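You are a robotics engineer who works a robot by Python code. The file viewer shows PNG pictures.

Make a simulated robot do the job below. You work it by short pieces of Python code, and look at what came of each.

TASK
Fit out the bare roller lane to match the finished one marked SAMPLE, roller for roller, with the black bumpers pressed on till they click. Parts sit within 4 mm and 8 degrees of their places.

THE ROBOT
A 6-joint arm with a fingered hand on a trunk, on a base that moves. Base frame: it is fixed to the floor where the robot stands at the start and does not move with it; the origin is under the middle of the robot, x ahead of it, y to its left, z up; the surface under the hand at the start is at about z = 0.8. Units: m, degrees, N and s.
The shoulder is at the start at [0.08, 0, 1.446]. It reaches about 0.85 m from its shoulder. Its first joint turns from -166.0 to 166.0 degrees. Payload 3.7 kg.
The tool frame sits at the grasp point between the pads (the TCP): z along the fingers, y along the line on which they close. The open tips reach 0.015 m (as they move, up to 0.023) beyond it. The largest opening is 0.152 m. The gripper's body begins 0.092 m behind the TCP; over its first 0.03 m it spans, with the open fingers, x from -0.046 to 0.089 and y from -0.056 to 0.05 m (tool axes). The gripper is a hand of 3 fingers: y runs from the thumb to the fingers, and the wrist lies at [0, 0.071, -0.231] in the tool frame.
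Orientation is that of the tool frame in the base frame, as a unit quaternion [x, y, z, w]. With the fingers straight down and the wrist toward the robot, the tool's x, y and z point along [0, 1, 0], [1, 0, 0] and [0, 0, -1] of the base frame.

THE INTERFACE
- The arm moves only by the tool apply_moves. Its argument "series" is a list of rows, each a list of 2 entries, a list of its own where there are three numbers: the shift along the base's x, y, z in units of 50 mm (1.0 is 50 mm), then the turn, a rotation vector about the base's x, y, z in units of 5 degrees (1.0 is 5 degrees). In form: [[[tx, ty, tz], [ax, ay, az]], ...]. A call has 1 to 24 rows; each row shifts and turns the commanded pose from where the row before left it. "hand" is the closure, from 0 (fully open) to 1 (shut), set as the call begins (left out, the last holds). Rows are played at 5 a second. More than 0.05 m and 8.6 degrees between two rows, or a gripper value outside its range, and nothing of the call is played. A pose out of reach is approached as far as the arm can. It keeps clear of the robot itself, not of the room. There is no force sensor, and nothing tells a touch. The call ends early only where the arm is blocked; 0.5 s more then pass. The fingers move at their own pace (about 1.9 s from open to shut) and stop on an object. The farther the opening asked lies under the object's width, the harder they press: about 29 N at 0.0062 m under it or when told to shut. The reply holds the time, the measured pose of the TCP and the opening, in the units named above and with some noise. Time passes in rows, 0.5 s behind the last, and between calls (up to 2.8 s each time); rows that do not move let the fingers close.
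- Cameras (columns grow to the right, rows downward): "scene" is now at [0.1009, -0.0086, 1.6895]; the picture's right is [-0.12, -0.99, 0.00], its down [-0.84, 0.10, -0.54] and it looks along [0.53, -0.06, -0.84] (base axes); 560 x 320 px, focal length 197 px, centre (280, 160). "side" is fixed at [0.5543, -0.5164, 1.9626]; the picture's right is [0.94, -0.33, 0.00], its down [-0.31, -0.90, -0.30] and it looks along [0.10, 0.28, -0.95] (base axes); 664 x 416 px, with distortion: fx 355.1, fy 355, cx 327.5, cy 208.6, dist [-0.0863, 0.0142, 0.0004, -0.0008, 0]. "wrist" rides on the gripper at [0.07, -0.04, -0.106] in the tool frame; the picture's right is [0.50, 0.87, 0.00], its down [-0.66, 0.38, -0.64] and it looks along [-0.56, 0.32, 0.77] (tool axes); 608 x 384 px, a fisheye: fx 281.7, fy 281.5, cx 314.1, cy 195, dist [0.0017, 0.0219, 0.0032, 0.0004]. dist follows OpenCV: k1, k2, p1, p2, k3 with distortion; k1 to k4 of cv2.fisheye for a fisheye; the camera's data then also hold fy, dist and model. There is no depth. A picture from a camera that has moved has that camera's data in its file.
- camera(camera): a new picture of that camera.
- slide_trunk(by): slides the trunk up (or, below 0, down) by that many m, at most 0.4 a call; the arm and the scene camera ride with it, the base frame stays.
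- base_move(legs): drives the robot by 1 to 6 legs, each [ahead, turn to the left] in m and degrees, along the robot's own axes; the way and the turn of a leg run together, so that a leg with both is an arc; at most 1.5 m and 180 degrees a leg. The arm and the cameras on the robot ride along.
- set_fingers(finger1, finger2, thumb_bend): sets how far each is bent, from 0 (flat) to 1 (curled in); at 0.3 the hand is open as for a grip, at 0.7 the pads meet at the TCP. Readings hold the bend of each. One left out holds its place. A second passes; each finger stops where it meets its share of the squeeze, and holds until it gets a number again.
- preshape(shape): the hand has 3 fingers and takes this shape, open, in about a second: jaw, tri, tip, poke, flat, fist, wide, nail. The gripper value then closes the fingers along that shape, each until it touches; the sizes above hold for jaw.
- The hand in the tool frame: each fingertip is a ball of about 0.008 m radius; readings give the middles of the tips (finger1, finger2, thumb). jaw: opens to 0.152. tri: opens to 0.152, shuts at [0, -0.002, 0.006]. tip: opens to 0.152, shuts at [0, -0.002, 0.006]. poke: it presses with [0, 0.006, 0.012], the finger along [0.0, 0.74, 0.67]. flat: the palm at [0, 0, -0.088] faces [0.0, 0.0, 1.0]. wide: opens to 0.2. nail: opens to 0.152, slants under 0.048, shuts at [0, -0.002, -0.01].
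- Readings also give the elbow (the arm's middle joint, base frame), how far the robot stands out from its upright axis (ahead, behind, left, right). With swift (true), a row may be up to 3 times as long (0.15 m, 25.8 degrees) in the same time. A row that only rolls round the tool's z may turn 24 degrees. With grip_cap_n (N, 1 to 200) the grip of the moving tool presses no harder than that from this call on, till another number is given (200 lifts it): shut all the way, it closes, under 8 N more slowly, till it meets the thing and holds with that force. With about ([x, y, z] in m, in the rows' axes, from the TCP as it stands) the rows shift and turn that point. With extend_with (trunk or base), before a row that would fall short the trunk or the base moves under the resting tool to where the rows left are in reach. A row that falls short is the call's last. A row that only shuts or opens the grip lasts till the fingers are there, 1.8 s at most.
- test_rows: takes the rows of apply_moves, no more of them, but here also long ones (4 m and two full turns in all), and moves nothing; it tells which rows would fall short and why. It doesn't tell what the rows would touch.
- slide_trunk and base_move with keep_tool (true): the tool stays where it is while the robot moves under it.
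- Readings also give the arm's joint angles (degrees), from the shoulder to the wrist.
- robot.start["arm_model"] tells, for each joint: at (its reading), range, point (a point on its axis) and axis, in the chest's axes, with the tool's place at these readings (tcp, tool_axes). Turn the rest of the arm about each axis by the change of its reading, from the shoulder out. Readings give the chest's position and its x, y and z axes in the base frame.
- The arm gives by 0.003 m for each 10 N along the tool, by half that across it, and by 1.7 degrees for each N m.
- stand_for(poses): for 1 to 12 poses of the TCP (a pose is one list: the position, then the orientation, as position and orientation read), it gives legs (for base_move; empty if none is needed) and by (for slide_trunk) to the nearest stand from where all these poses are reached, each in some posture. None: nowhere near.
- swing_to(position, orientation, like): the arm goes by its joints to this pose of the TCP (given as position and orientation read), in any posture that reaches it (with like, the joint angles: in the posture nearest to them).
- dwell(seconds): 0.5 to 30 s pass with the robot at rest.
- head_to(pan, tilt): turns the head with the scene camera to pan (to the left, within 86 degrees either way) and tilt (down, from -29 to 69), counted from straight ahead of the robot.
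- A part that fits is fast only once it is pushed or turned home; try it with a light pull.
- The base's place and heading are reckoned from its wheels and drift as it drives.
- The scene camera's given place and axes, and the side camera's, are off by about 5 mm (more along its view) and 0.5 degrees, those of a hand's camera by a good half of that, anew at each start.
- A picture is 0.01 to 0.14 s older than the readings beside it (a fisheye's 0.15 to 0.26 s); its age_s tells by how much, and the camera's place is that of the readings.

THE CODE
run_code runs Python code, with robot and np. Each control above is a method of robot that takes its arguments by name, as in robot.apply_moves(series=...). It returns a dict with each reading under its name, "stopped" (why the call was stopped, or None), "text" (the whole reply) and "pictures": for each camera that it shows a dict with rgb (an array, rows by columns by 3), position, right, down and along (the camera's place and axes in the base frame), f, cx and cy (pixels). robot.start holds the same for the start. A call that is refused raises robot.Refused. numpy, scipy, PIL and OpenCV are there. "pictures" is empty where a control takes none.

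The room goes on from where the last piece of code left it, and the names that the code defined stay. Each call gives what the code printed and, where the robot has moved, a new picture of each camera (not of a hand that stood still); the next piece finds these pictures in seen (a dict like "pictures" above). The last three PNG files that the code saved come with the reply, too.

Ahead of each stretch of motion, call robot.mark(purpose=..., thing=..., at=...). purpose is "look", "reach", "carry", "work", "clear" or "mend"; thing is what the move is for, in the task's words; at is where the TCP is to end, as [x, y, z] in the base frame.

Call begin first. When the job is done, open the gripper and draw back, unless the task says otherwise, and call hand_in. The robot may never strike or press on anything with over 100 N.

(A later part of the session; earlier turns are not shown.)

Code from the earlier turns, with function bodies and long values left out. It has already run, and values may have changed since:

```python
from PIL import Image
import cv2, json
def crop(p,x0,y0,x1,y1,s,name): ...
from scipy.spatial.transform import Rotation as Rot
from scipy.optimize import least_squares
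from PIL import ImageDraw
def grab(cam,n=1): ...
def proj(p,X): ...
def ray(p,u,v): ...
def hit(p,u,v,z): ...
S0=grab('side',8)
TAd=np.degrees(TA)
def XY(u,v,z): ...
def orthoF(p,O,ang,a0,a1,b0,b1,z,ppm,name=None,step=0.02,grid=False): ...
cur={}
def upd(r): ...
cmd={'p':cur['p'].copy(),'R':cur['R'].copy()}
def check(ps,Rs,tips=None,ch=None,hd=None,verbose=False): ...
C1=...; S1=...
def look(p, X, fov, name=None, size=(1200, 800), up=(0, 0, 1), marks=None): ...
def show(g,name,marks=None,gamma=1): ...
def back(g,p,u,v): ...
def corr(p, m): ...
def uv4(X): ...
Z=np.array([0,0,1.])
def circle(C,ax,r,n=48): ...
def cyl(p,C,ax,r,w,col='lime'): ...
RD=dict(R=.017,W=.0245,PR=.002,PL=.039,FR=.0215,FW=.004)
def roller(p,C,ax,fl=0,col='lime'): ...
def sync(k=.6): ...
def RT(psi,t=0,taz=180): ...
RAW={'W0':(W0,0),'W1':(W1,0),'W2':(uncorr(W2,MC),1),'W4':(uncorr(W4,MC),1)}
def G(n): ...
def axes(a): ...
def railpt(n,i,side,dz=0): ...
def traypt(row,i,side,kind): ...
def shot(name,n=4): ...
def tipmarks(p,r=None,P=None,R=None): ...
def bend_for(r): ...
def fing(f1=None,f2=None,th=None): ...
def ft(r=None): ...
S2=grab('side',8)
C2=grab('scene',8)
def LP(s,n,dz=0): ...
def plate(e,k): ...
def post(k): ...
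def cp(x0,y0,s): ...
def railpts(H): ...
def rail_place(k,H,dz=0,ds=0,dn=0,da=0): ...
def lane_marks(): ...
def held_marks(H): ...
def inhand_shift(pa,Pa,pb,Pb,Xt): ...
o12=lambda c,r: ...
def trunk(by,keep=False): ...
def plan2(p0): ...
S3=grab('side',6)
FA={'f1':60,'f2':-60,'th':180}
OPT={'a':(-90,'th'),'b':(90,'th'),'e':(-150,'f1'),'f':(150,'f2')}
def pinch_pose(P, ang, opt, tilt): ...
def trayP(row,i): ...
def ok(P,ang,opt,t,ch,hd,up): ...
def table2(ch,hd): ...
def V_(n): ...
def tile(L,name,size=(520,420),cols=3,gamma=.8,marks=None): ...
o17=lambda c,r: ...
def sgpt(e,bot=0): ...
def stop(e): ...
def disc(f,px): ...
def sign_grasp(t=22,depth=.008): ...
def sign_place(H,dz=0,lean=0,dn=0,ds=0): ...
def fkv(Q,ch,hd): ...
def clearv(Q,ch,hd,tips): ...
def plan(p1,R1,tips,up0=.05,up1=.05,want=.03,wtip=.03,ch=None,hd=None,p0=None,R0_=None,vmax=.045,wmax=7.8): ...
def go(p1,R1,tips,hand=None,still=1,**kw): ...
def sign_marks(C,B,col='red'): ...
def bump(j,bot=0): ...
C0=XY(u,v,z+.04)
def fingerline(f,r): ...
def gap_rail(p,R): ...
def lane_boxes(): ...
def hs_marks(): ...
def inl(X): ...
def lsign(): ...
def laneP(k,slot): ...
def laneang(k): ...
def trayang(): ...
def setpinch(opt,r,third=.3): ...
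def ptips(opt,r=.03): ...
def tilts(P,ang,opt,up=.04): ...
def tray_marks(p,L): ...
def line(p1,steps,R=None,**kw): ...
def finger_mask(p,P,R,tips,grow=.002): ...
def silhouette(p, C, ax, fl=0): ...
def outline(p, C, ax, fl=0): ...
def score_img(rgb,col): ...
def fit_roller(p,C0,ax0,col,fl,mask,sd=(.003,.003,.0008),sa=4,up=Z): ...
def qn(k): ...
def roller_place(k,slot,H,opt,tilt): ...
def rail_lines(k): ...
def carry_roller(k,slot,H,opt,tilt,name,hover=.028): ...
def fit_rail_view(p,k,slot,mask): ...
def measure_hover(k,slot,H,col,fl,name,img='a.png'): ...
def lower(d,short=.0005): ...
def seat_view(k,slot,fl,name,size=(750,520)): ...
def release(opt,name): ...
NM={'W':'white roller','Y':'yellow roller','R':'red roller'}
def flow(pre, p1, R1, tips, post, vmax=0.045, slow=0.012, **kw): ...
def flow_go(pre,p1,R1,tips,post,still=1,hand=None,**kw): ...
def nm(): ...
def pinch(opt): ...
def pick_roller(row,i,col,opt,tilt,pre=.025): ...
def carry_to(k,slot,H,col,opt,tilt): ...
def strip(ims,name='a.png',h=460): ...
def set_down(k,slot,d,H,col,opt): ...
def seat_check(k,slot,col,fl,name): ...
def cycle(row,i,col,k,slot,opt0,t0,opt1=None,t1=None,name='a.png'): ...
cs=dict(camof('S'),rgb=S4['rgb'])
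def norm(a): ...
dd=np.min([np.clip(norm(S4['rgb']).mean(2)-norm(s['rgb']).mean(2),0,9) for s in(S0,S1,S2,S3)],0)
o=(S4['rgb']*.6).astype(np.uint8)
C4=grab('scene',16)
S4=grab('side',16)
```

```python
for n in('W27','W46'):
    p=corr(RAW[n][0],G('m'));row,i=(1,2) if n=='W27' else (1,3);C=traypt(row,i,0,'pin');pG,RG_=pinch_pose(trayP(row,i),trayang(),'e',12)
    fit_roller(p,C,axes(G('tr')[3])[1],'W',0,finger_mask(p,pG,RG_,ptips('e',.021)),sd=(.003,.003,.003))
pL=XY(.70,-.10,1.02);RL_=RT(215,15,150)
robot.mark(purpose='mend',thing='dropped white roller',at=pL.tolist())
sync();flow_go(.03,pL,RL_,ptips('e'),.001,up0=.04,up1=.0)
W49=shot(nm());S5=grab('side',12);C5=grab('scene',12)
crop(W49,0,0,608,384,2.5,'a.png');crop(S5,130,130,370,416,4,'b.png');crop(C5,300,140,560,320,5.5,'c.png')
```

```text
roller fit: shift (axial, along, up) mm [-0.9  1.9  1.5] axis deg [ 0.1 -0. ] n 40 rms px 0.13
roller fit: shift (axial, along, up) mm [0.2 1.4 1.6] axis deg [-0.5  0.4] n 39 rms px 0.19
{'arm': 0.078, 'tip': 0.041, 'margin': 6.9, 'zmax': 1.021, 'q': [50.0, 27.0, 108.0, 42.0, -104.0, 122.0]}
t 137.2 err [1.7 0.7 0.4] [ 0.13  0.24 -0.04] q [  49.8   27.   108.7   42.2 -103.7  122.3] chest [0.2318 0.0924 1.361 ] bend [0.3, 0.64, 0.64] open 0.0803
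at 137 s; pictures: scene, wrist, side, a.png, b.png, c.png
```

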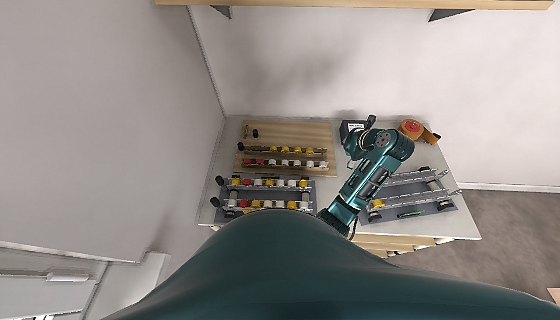

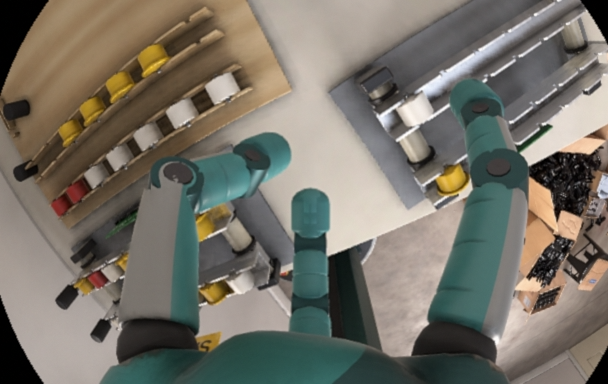

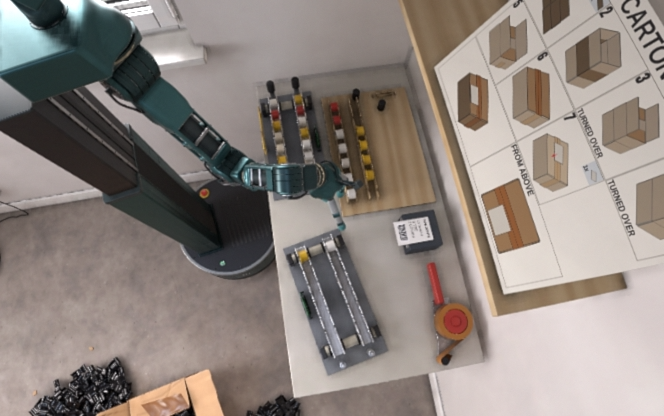

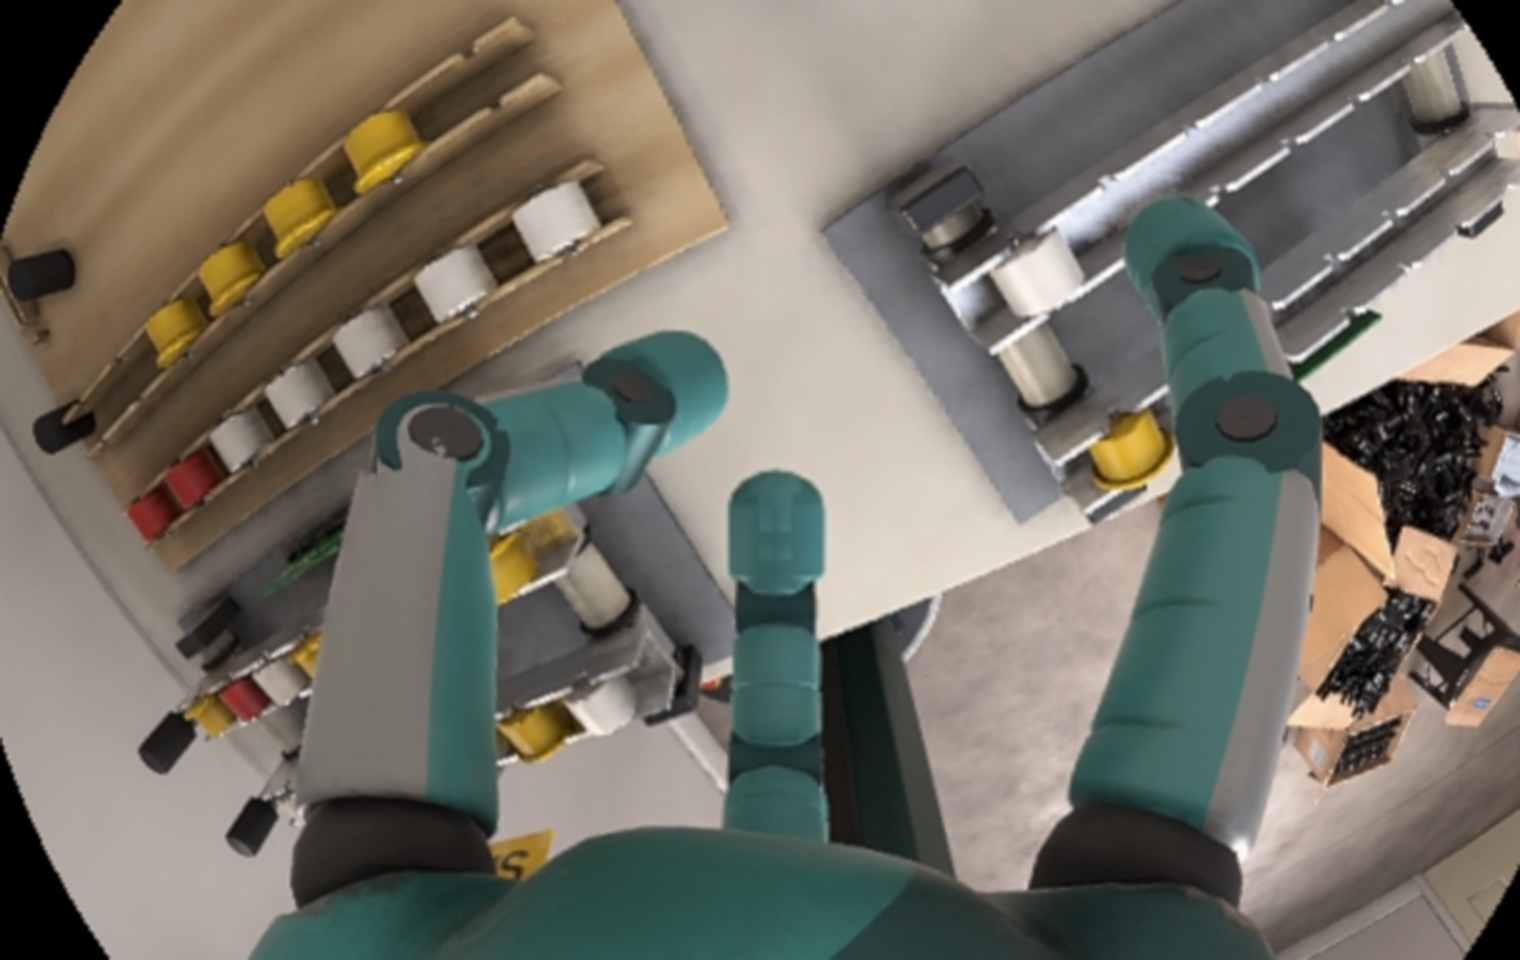

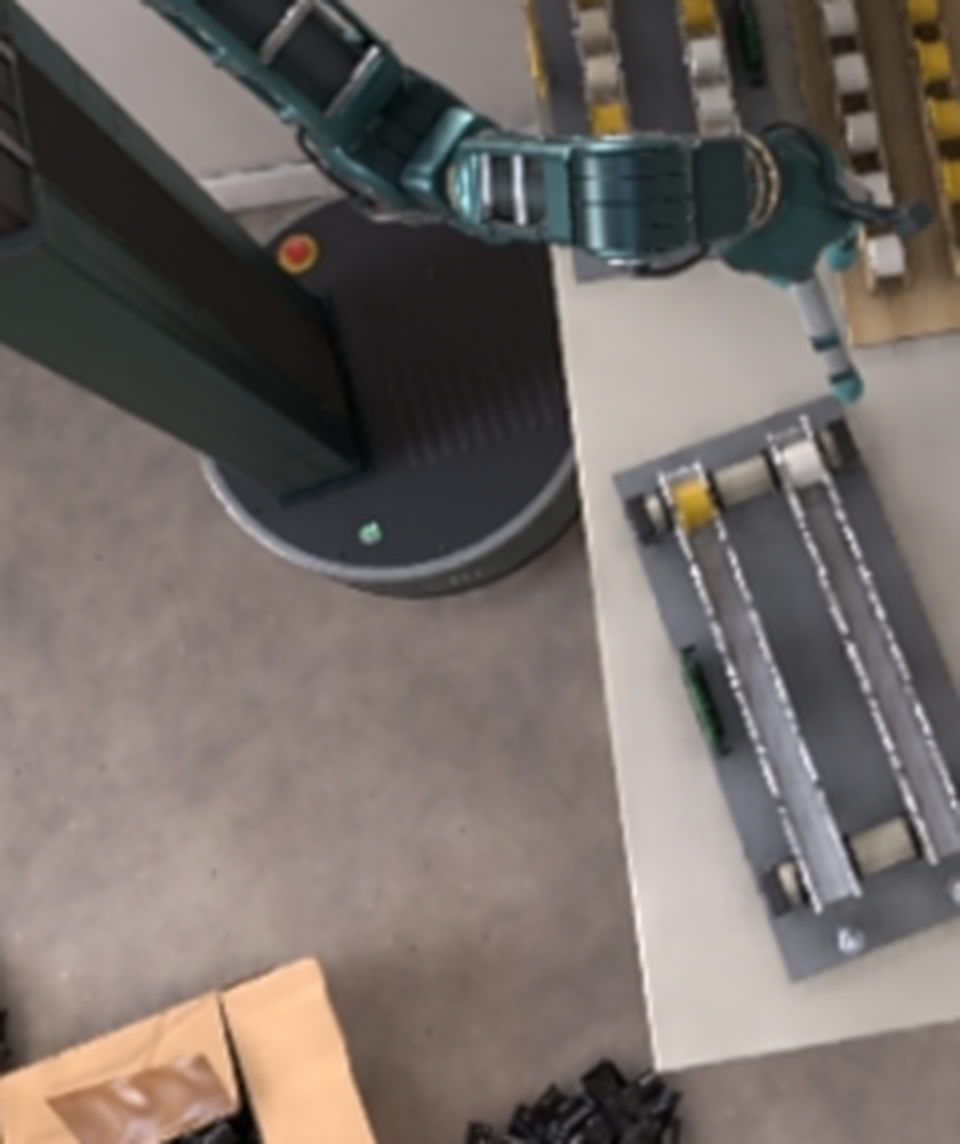

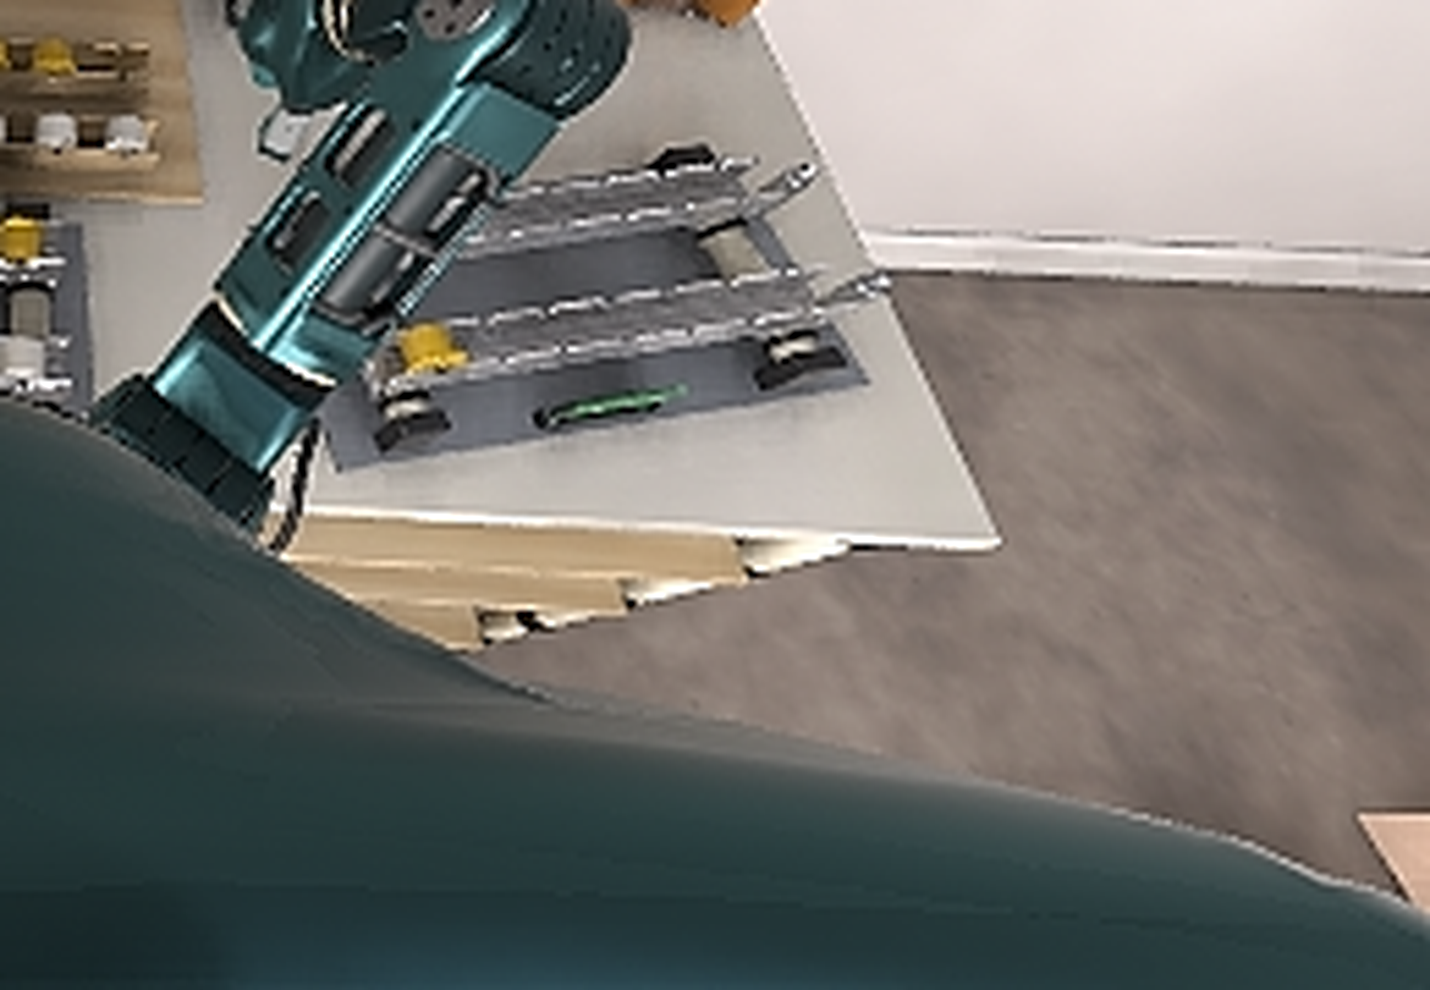

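```python
robot.mark(purpose='mend',thing='dropped white roller',at=cur['p'].tolist())
r=upd(robot.head_to(pan=-65,tilt=50));C6=grab('scene',12);crop(C6,0,0,560,320,2.8,'a.png')
```

```text
at 139 s; pictures: scene, wrist, side, a.png
```

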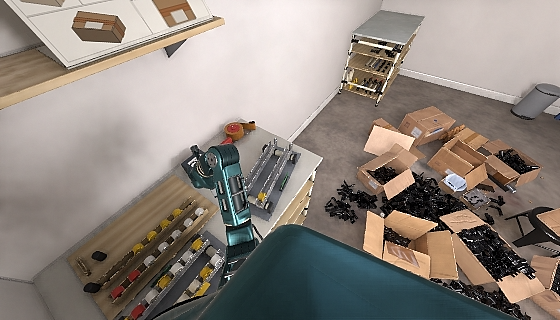

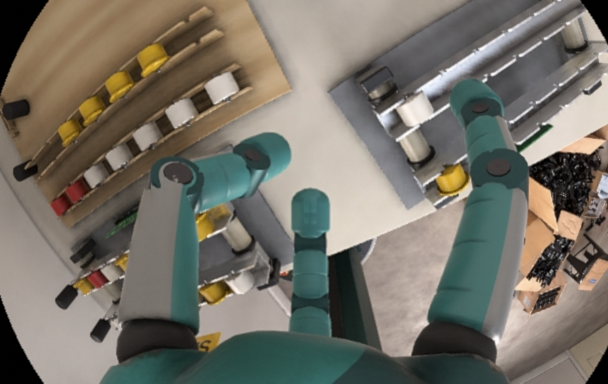

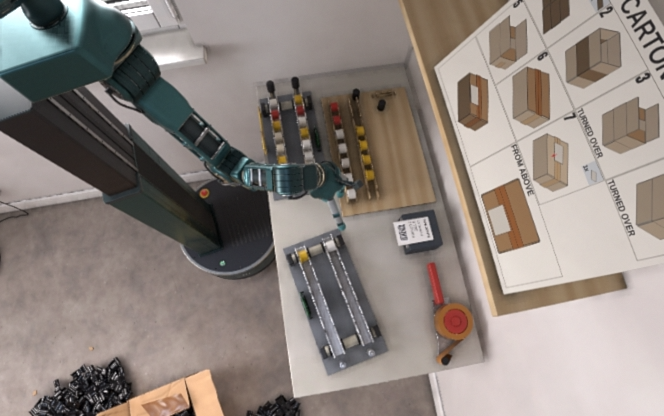

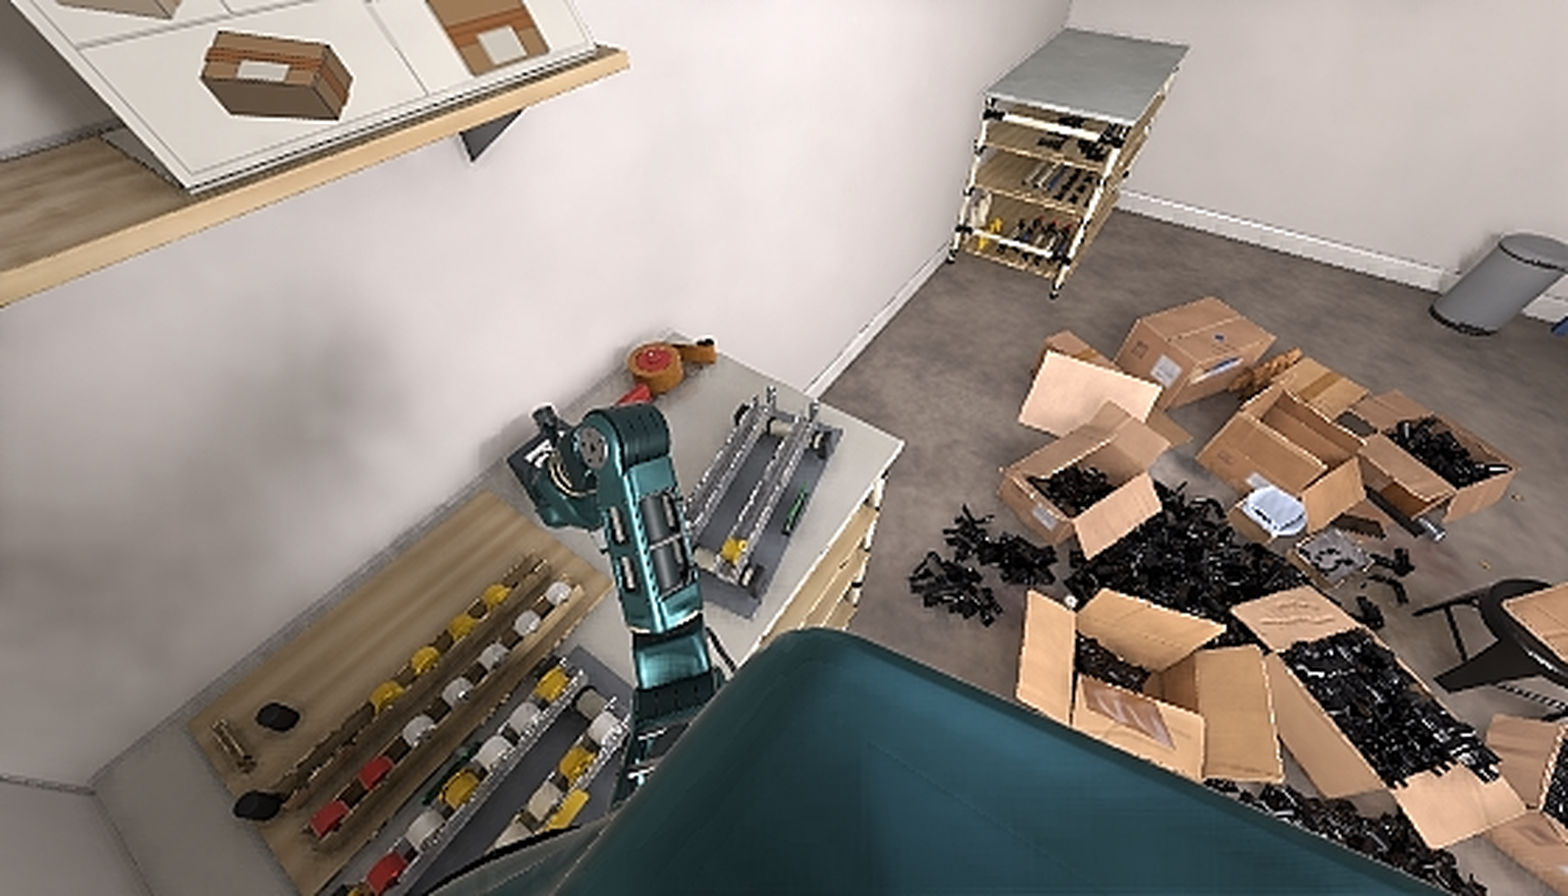

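```python
X=hit(C6,1070/2.8-.5,602/2.8-.5,.016);print(X.round(3),uv4(X))
L=[(C6,X,.5,Z),('W0',X,.5,Z),('W24',X,.5,Z),('W49',X,.5,Z),('W17',X,.5,Z),('W47',X,.5,Z)]
tile(L,'a.png',size=(500,400),marks=[(circle(X,Z,.06),'lime')],gamma=.9);
```

```text
[-0.19  -1.01   0.016] [-0.0166 -1.0281  0.016 ]
at 139 s; pictures: a.png
```

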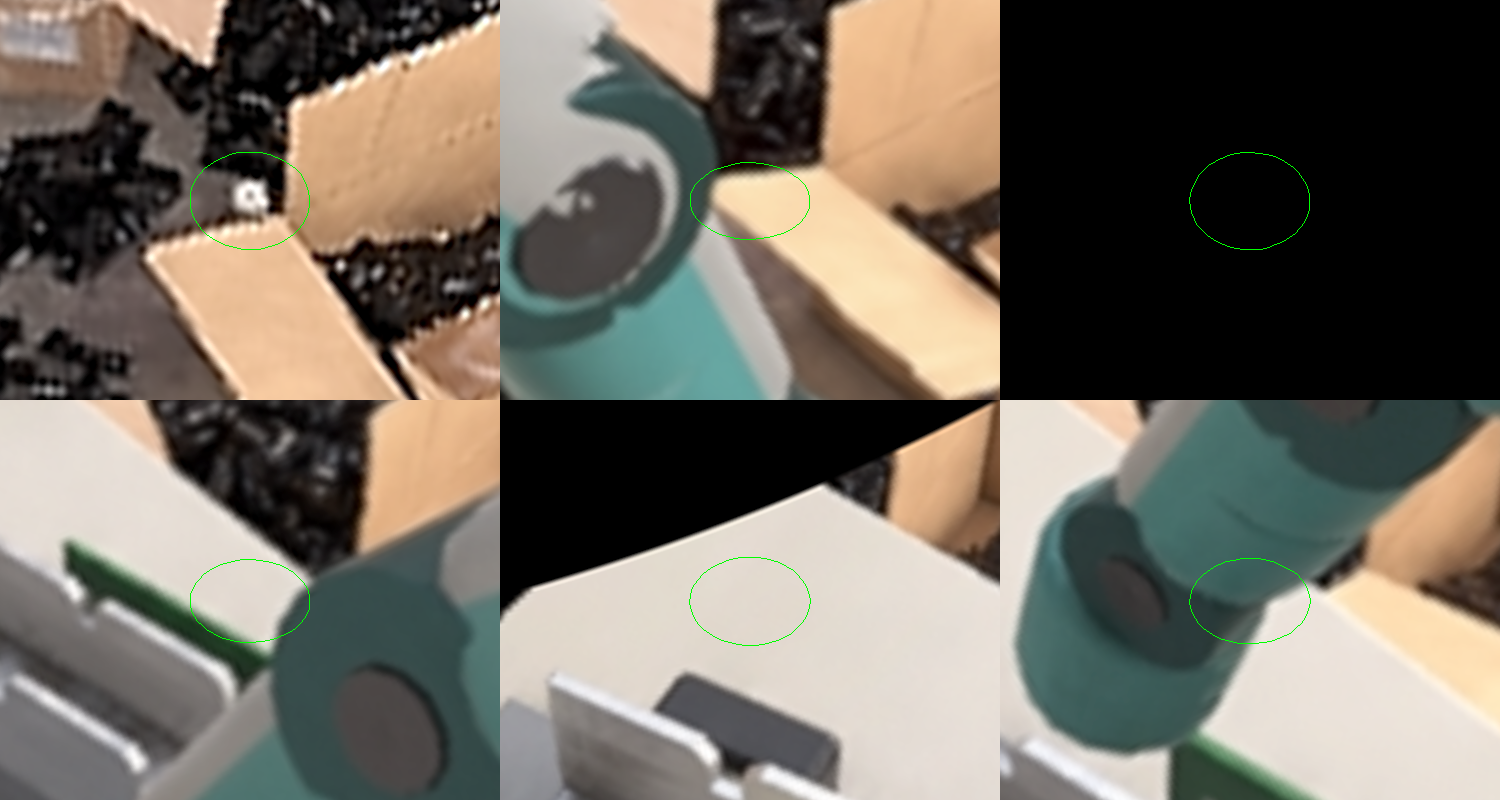

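```python
XF=X.copy();C6s=C6
L=[(C0,X,.6,Z),(C1,X,.6,Z),(C2,X,.6,Z),(C4,X,.6,Z),(C6,X,.6,Z),(C6,X,.15,Z)]
tile(L,'a.png',size=(500,400),marks=[(circle(X,Z,.06),'lime')],gamma=.9);
```

```text
Traceback (most recent call last):
  File "code78", line 4, in <module>
    tile(L,'a.png',size=(500,400),marks=[(circle(X,Z,.06),'lime')],gamma=.9);
    ~~~~^^^^^^^^^^^^^^^^^^^^^^^^^^^^^^^^^^^^^^^^^^^^^^^^^^^^^^^^^^^^^^^^^^^^
  File "code48", line 7, in tile
    gs=[look(c,X,f,None,size,up=up) for c,(n,X,f,up) in zip(cams,L)];ims=[np.array(show(g,None,marks(c) if callable(marks) else marks,gamma)) for g,c in zip(gs,cams)]
        ~~~~^^^^^^^^^^^^^^^^^^^^^^^
  File "code13", line 4, in look
    a=np.asarray(X)-p['position'];D=np.linalg.norm(a);a=a/D;r=np.cross(a,up);r/=np.linalg.norm(r);d=np.cross(a,r);f=size[0]*D/fov
                    ~^^^^^^^^^^^^
IndexError: only integers, slices (`:`), ellipsis (`...`), numpy.newaxis (`None`) and integer or boolean arrays are valid indices
at 139 s; pictures: none, as the robot has not moved
```

```python
X=XF
L=[(robot.start['pictures']['scene'],X,.6,Z),(C1,X,.6,Z),(C2,X,.6,Z),(C4,X,.6,Z),(C6,X,.6,Z),(C6,X,.15,Z)]
tile(L,'a.png',size=(500,400),marks=[(circle(X,Z,.06),'lime')],gamma=.9);
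```

```text
at 139 s; pictures: a.png
```

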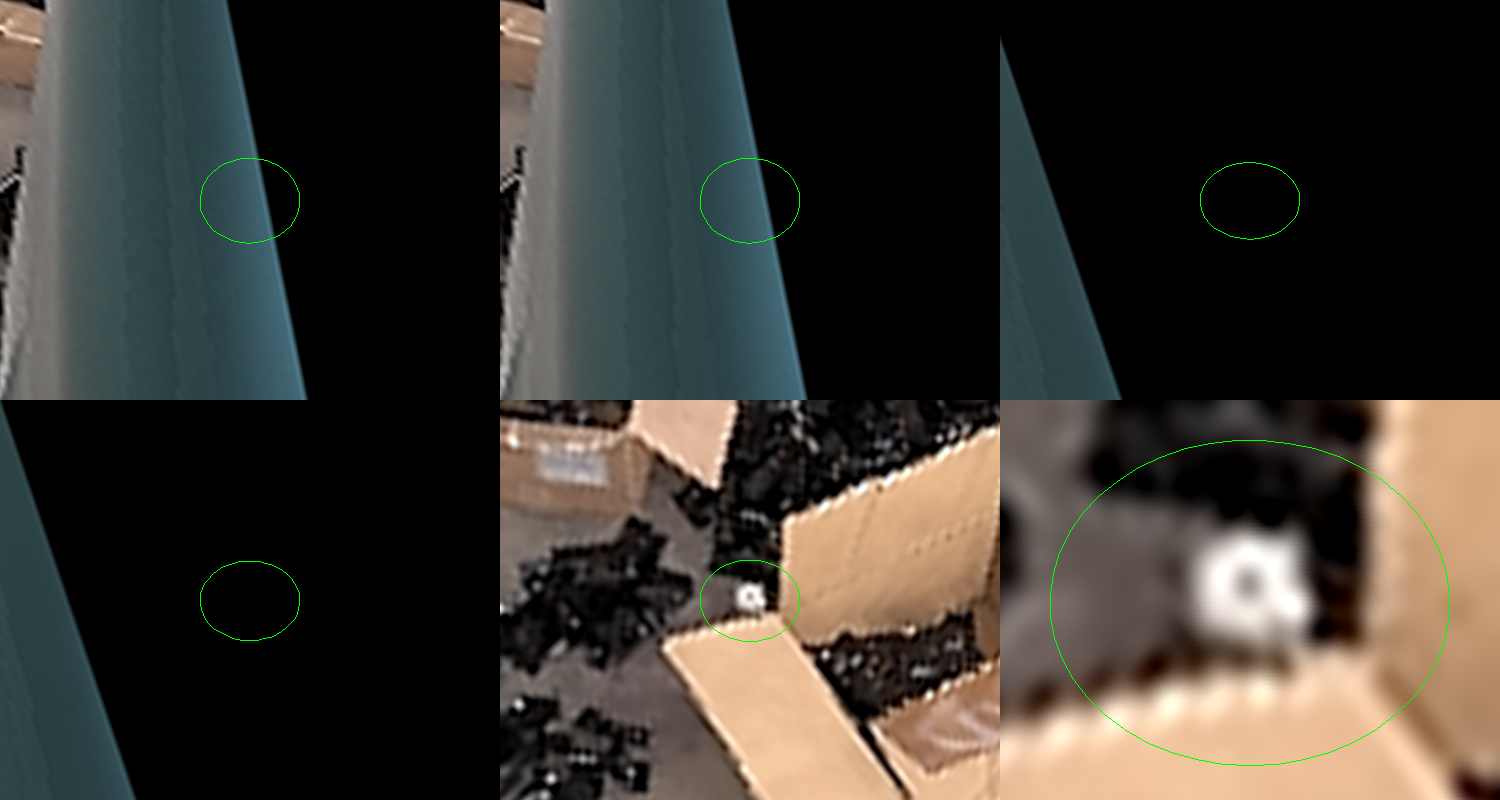

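```python
RD['R']=.0164
def pinch(opt,rr=.0155):
    t=OPT[opt][1];b=bend_for(rr);v={f:(None if f==t else b) for f in FA};r=fing(v['f1'],v['f2'],v['th'])
    T=[np.array(x) for x,f in zip(r['fingertips'],('f1','f2','th')) if f!=t];g=np.linalg.norm(T[0]-T[1]);print('tip gap %.1f'%(g*1e3));return g
robot.mark(purpose='reach',thing='white roller',at=trayP(0,1).tolist())
setpinch('e',.030);sync()
TOFF=-Z*.0004
H,im0=pick_roller(0,1,'W','e',12,pre=.001)
def inhand(H,col,sd=(.003,.003,.002),img=True):
    fl=-1 if col=='Y' else 0;p=shot(nm());P=(cur['p'].copy(),cur['R'].copy())
    C,a,e=fit_roller(p,P[0]+P[1]@H[0],P[1]@H[1],col,fl,finger_mask(p,*P,cur['r']['fingertips']),sd=sd,sa=3)
    return (P[1].T@(C-P[0]),P[1].T@a),len(e),show(look(p,C,.08,None,(500,520),up=Z),None,roller(p,C,a,fl),.8)
inhand(H,'W')
robot.mark(purpose='work',thing='white roller',at=(cmd['p']+Z*.008).tolist())
line(cmd['p']+Z*.008,[.35,.8,1,1]);ft()
Ha,n,im1=inhand(H,'W')
upd(robot.dwell(seconds=3));ft()
Hb,n,im2=inhand(H,'W')
strip([im0,im1,im2],h=480)
```

```text
t 139.8 r [84.7 31.3 31. ] z [6.2 6.3 7.1] bend [0.3, 0.58, 0.58] stopped None
{'arm': 0.043, 'tip': 0.03, 'margin': 10.3, 'zmax': 1.026, 'q': [2.0, 24.0, 85.0, 4.0, -74.0, 155.0]}
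t 142.7 err [-1.   0.4 -0.4] [ 0.02 -0.12  0.26] q [  1.3  23.2  80.4   4.3 -68.5 154.6] chest [0.2317 0.0928 1.361 ] bend [0.3, 0.58, 0.58] open 0.088
t 143.9 r [84.7 23.4 17. ] z [6.2 8.9 6.2] bend [0.3, 0.61, 0.65] stopped None
tip gap 35.7
roller fit: shift (axial, along, up) mm [-2.  -0.8 -0.7] axis deg [0.6 0.2] n 41 rms px 0.37
t 144.8 err [ 0.7 -0.9 -1.5] [-0.04 -0.2   0.43] q [  1.4  23.3  81.9   4.4 -69.9 154.5] chest [0.2326 0.092  1.3613] bend [0.3, 0.6, 0.65] open 0.0781
t 144.8 r [84.7 25.1 16.8] z [6.2 9.2 6. ] bend [0.3, 0.6, 0.65] stopped None
roller fit: shift (axial, along, up) mm [-2.7 -0.8  0.9] axis deg [0.3 0.8] n 40 rms px 0.21
t 147.8 r [84.7 25.1 16.8] z [6.2 9.2 6. ] bend [0.3, 0.6, 0.65] stopped None
roller fit: shift (axial, along, up) mm [-3.  -1.   0.8] axis deg [0.4 1.1] n 40 rms px 0.25
at 148 s; pictures: scene, wrist, side, a.png
```

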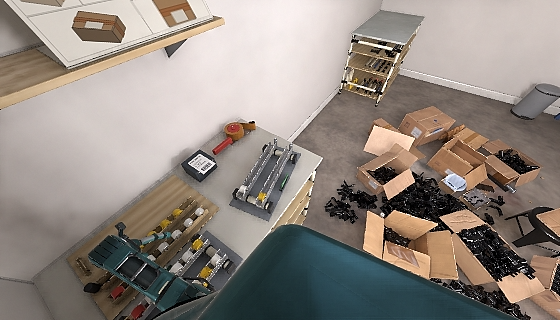

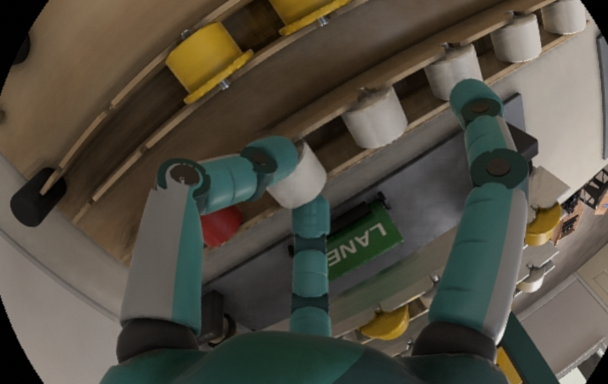

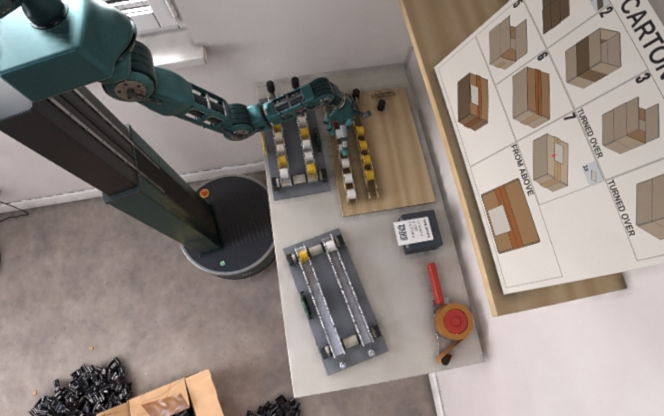

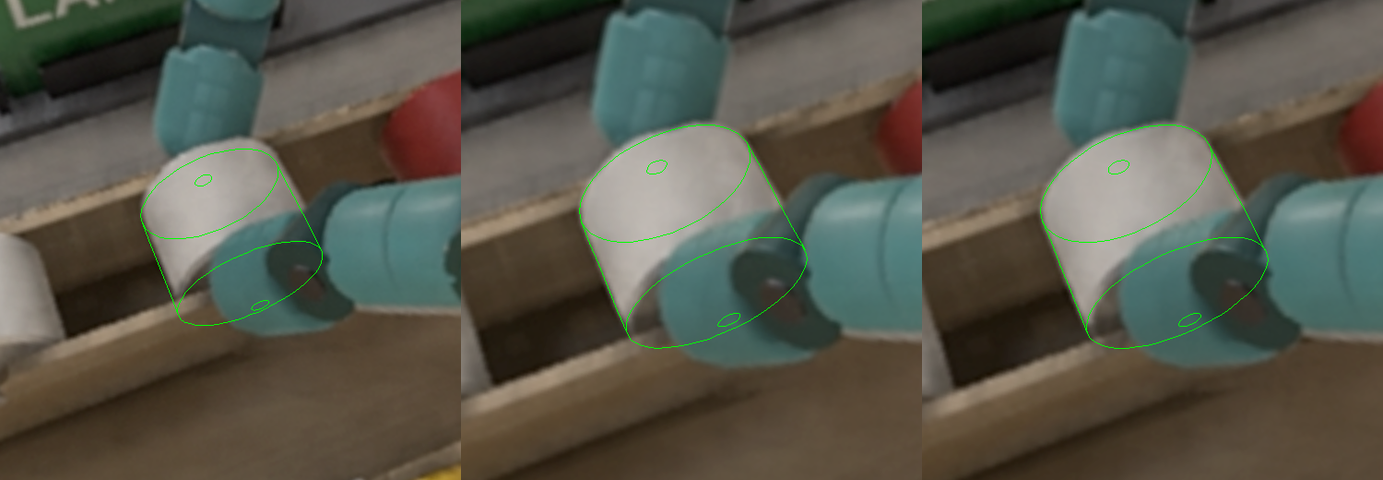

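```python
def carry_to(k,slot,H,col,opt,tilt,pre=.032):
    fl=-1 if col=='Y' else 0
    pF,RF=roller_place(k,slot,H,opt,tilt);pH=pF+Z*(.033 if fl else .028)
    if fl: assert (RF@H[1])@axes(G(qn(k))[3])[1]*fl*k>0,'flange the wrong way'
    robot.mark(purpose='carry',thing=NM[col],at=pF.tolist())
    flow_go(pre,pH,RF,ptips(opt,.022)+[H[0]+np.array([0,0,.011])],.028,up0=.03,up1=.03,vmax=.036,wtip=.035);ft()
    return measure_hover(k,slot,H,col,fl,nm())
def measure_hover(k,slot,H,col,fl,name,img='a.png'):
    p=shot(name);P=(cur['p'].copy(),cur['R'].copy());m=finger_mask(p,*P,cur['r']['fingertips'])
    C,a,e=fit_roller(p,P[0]+P[1]@H[0],P[1]@H[1],col,fl,m,sd=(.002,.002,.0007),sa=2.5)
    cv2.fillConvexPoly(m,cv2.convexHull(np.round(proj(p,np.vstack([circle(C+q*a*.014,a,.023 if fl else .019,20) for q in(1,-1)]))).astype(np.int32)),1)
    n0,s0=fit_rail_view(p,k,slot,m);A,N=axes(G(qn(k))[3]);T_=railpt(qn(k),slot-4,0,-.0063)+N*n0+A*s0;d=T_-C
    print('to go: along %.1f across %.1f down %.1f; axis yaw %.1f tilt %.1f'%(d@A*1e3,d@N*1e3,-d[2]*1e3,np.degrees(a@A*np.sign(a@N)),np.degrees(a[2]*np.sign(a@N))))
    g=look(p,C-Z*.018,.15,None,(750,520),up=Z);im=show(g,None,roller(p,C,a,fl)+[(l+N*n0+A*s0,c) for l,c in rail_lines(k)],.9)
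    global NEDGE;NEDGE=len(e)
    return d,(P[1].T@(C-P[0]),P[1].T@a),im
d,H2,im1=carry_to(-1,6,Hb,'W','e',12,pre=.024)
strip([im1],h=520)
```

```text
{'arm': 0.043, 'tip': 0.026, 'margin': 5.1, 'zmax': 0.978, 'q': [69.0, 37.0, 78.0, 36.0, -108.0, 90.0]}
t 152.2 err [-1.   0.6 -1. ] [-0.13 -0.15 -0.01] q [  68.8   35.6   74.    35.5 -104.2   86.3] chest [0.2307 0.0927 1.3614] bend [0.3, 0.58, 0.67] open 0.0742
t 152.2 r [84.7 29.1 10.2] z [6.2 9.9 3.5] bend [0.3, 0.58, 0.67] stopped None
roller fit: shift (axial, along, up) mm [-1.1  4.2  0.5] axis deg [11.8  1.2] n 25 rms px 0.73
rail in view: dn 0.2 (score 95) ds 0.8 (score 59) n 149
to go: along 4.4 across 2.3 down 27.5; axis yaw -11.6 tilt 1.3
at 152 s; pictures: scene, wrist, side, a.png
```

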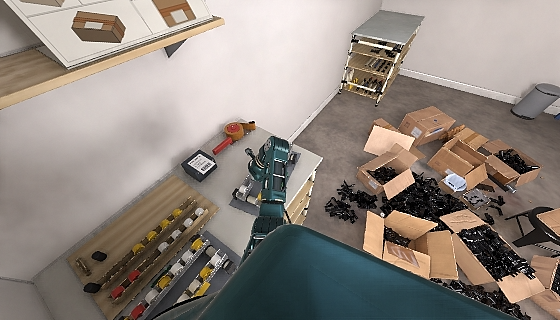

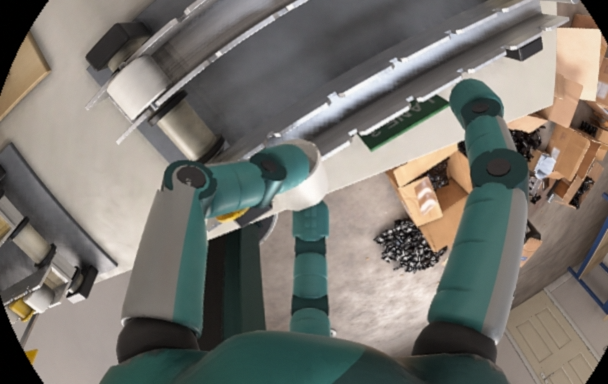

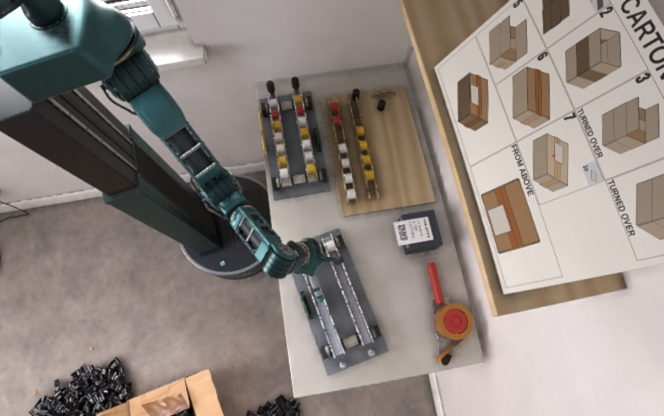

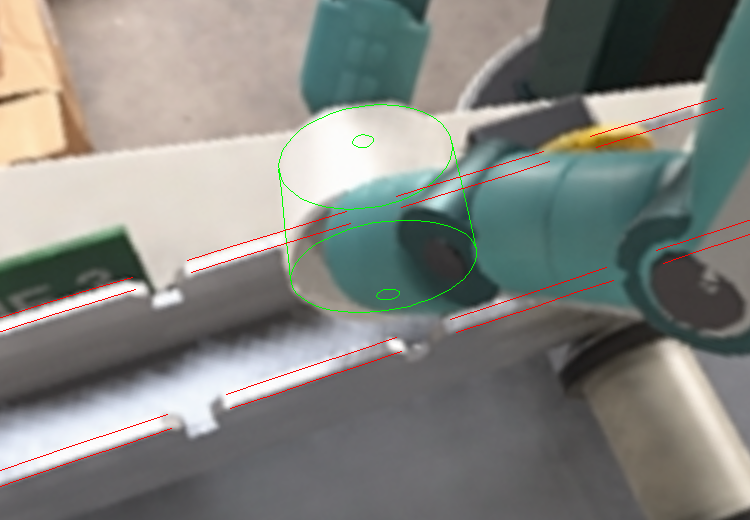

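```python
p=shot(nm(),8);P=(cur['p'].copy(),cur['R'].copy());m=finger_mask(p,*P,cur['r']['fingertips'],.001)
Hx=H2
for it in range(2):
    C,a,e=fit_roller(p,P[0]+P[1]@Hx[0],P[1]@Hx[1],'W',0,m,sd=(.003,.003,.002),sa=8);Hx=(P[1].T@(C-P[0]),P[1].T@a)
A,N=axes(G('qN')[3]);print('yaw',np.degrees(np.arctan2(a@A,a@N)),'tilt',np.degrees(a[2]),inl(C),inl(railpt('qN',2,0)))
T=[P[0]+P[1]@np.array(t) for t in cur['r']['fingertips']];e1=np.cross(a,Z);print([np.round([(t-C)@a,(t-C)@e1,(t-C)[2]],4) for t in T[1:]])
g=look(p,C,.07,None,(750,750),up=Z);im=show(g,None,roller(p,C,a)+tipmarks(p),1.2);d_=ImageDraw.Draw(im)
for q_ in e: x,y=proj(g,p['position']+ray(p,*q_));d_.ellipse([x-2,y-2,x+2,y+2],fill='red')
strip([show(g,None,None,1.5),im],h=750)
```

```text
roller fit: shift (axial, along, up) mm [ 3.7 -0.1  6. ] axis deg [ 4.1 -1.9] n 36 rms px 0.79
roller fit: shift (axial, along, up) mm [ 0.3 -0.   0.4] axis deg [ 0.1 -0.8] n 37 rms px 0.7
yaw -15.812940575737777 tilt -1.3225035144499102 [ 0.0879 -0.0429  0.9102] [ 0.0921 -0.0447  0.8826]
[array([-0.0255,  0.0013,  0.0026]), array([ 0.0091, -0.0012,  0.0101])]
at 152 s; pictures: a.png
```

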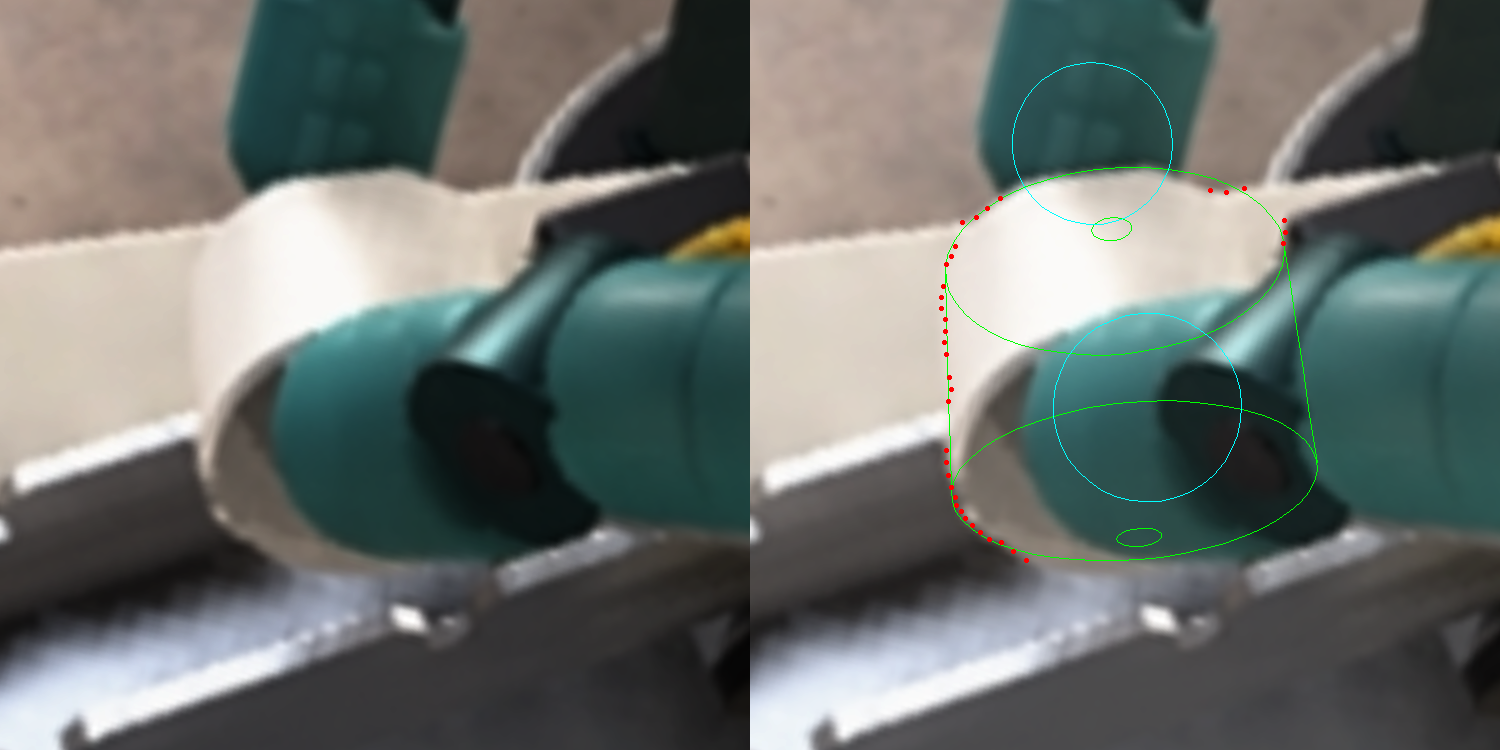

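```python
a0v=(T[2]-T[1])/np.linalg.norm(T[2]-T[1]);e1=np.cross(a0v,Z);e1/=np.linalg.norm(e1);e2=np.cross(e1,a0v);Cm=(T[1]+T[2])/2
rimF=[(203,470),(213,410),(255,358),(300,333),(217,515),(280,558),(380,573)]
rimN=[(222,228),(255,197),(310,176),(395,169),(445,188)]
side=[(193,310),(196,380)]
toR=lambda L:np.array([back(g,p,*x) for x in L]);rF_,rN_,sd_=toR(rimF),toR(rimN),toR(side)
def pose_(x): a=a0v+e1*x[3]+e2*x[4];return Cm-e2*.012+a0v*x[0]+e1*x[1]+e2*x[2],a/np.linalg.norm(a)
def dist(curve,pts):
    w=proj(p,curve);out=[]
    for q in pts:
        u_=w[1:]-w[:-1];t=np.clip(((q-w[:-1])*u_).sum(1)/(u_*u_).sum(1),0,1);dd=q-(w[:-1]+u_*t[:,None]);k=np.argmin((dd**2).sum(1));out.append((u_[k,0]*dd[k,1]-u_[k,1]*dd[k,0])/np.linalg.norm(u_[k]))
    return np.array(out)
def f(x):
    C,a=pose_(x);c=cyl(p,C,a,RD['R'],RD['W']);s=[dist(c[k][0],sd_) for k in(2,3)];s=s[int(np.abs(s[1]).sum()<np.abs(s[0]).sum())]
    return np.concatenate([dist(circle(C+a*RD['W']/2,a,RD['R'],120),rF_)/.5,dist(circle(C-a*RD['W']/2,a,RD['R'],120),rN_)/.5,s/.7,x[:3]/[.0015,.004,.004],x[3:]/.15])
r=least_squares(f,np.zeros(5),x_scale=1e-3);C,a=pose_(r.x);print((r.x[:3]*1e3).round(1),np.degrees(r.x[3:]).round(1),r.fun.round(1))
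print('yaw',np.degrees(np.arctan2(a@A,a@N)),'tilt',np.degrees(np.arcsin(a[2])),inl(C),inl(railpt('qN',2,0)))
Hx=(P[1].T@(C-P[0]),P[1].T@a);show(g,'a.png',roller(p,C,a),1.3)
pF,RF=roller_place(-1,6,Hx,'e',12);print(Rot.from_matrix(RF@cur['R'].T).as_rotvec(degrees=True).round(1));check([pF,pF+Z*.03],[RF]*2)
print([inl(pF+RF@np.array(t)) for t in cur['r']['fingertips']])
```

```text
[ 0.1  1.  -2.3] [1.3 7. ] [ 0.5  0.2 -0.4  0.1 -0.8  0.6 -0.1  0.1 -0.4  0.8 -0.3  0.1 -0.1  0.1
  0.1  0.2 -0.6  0.1  0.8]
yaw -13.043181636915127 tilt 19.11106992892624 [ 0.0884 -0.0479  0.9026] [ 0.0921 -0.0447  0.8826]
[-0.3 18.7 12.2]
rows 2 margin 5.2 dmax 0.568 jump 6 {'upper': (0.156, 'ssign'), 'fore': (0.166, 'ssign'), 'wrist': (0.067, 'lane7'), 'cam': (0.059, 'lane6')} end q [  60.   43.   61.   18. -110.   80.]
[array([ 0.006 , -0.009 ,  0.9032]), array([ 0.0933, -0.061 ,  0.8925]), array([ 0.0938, -0.0255,  0.8885])]
at 152 s; pictures: a.png
```

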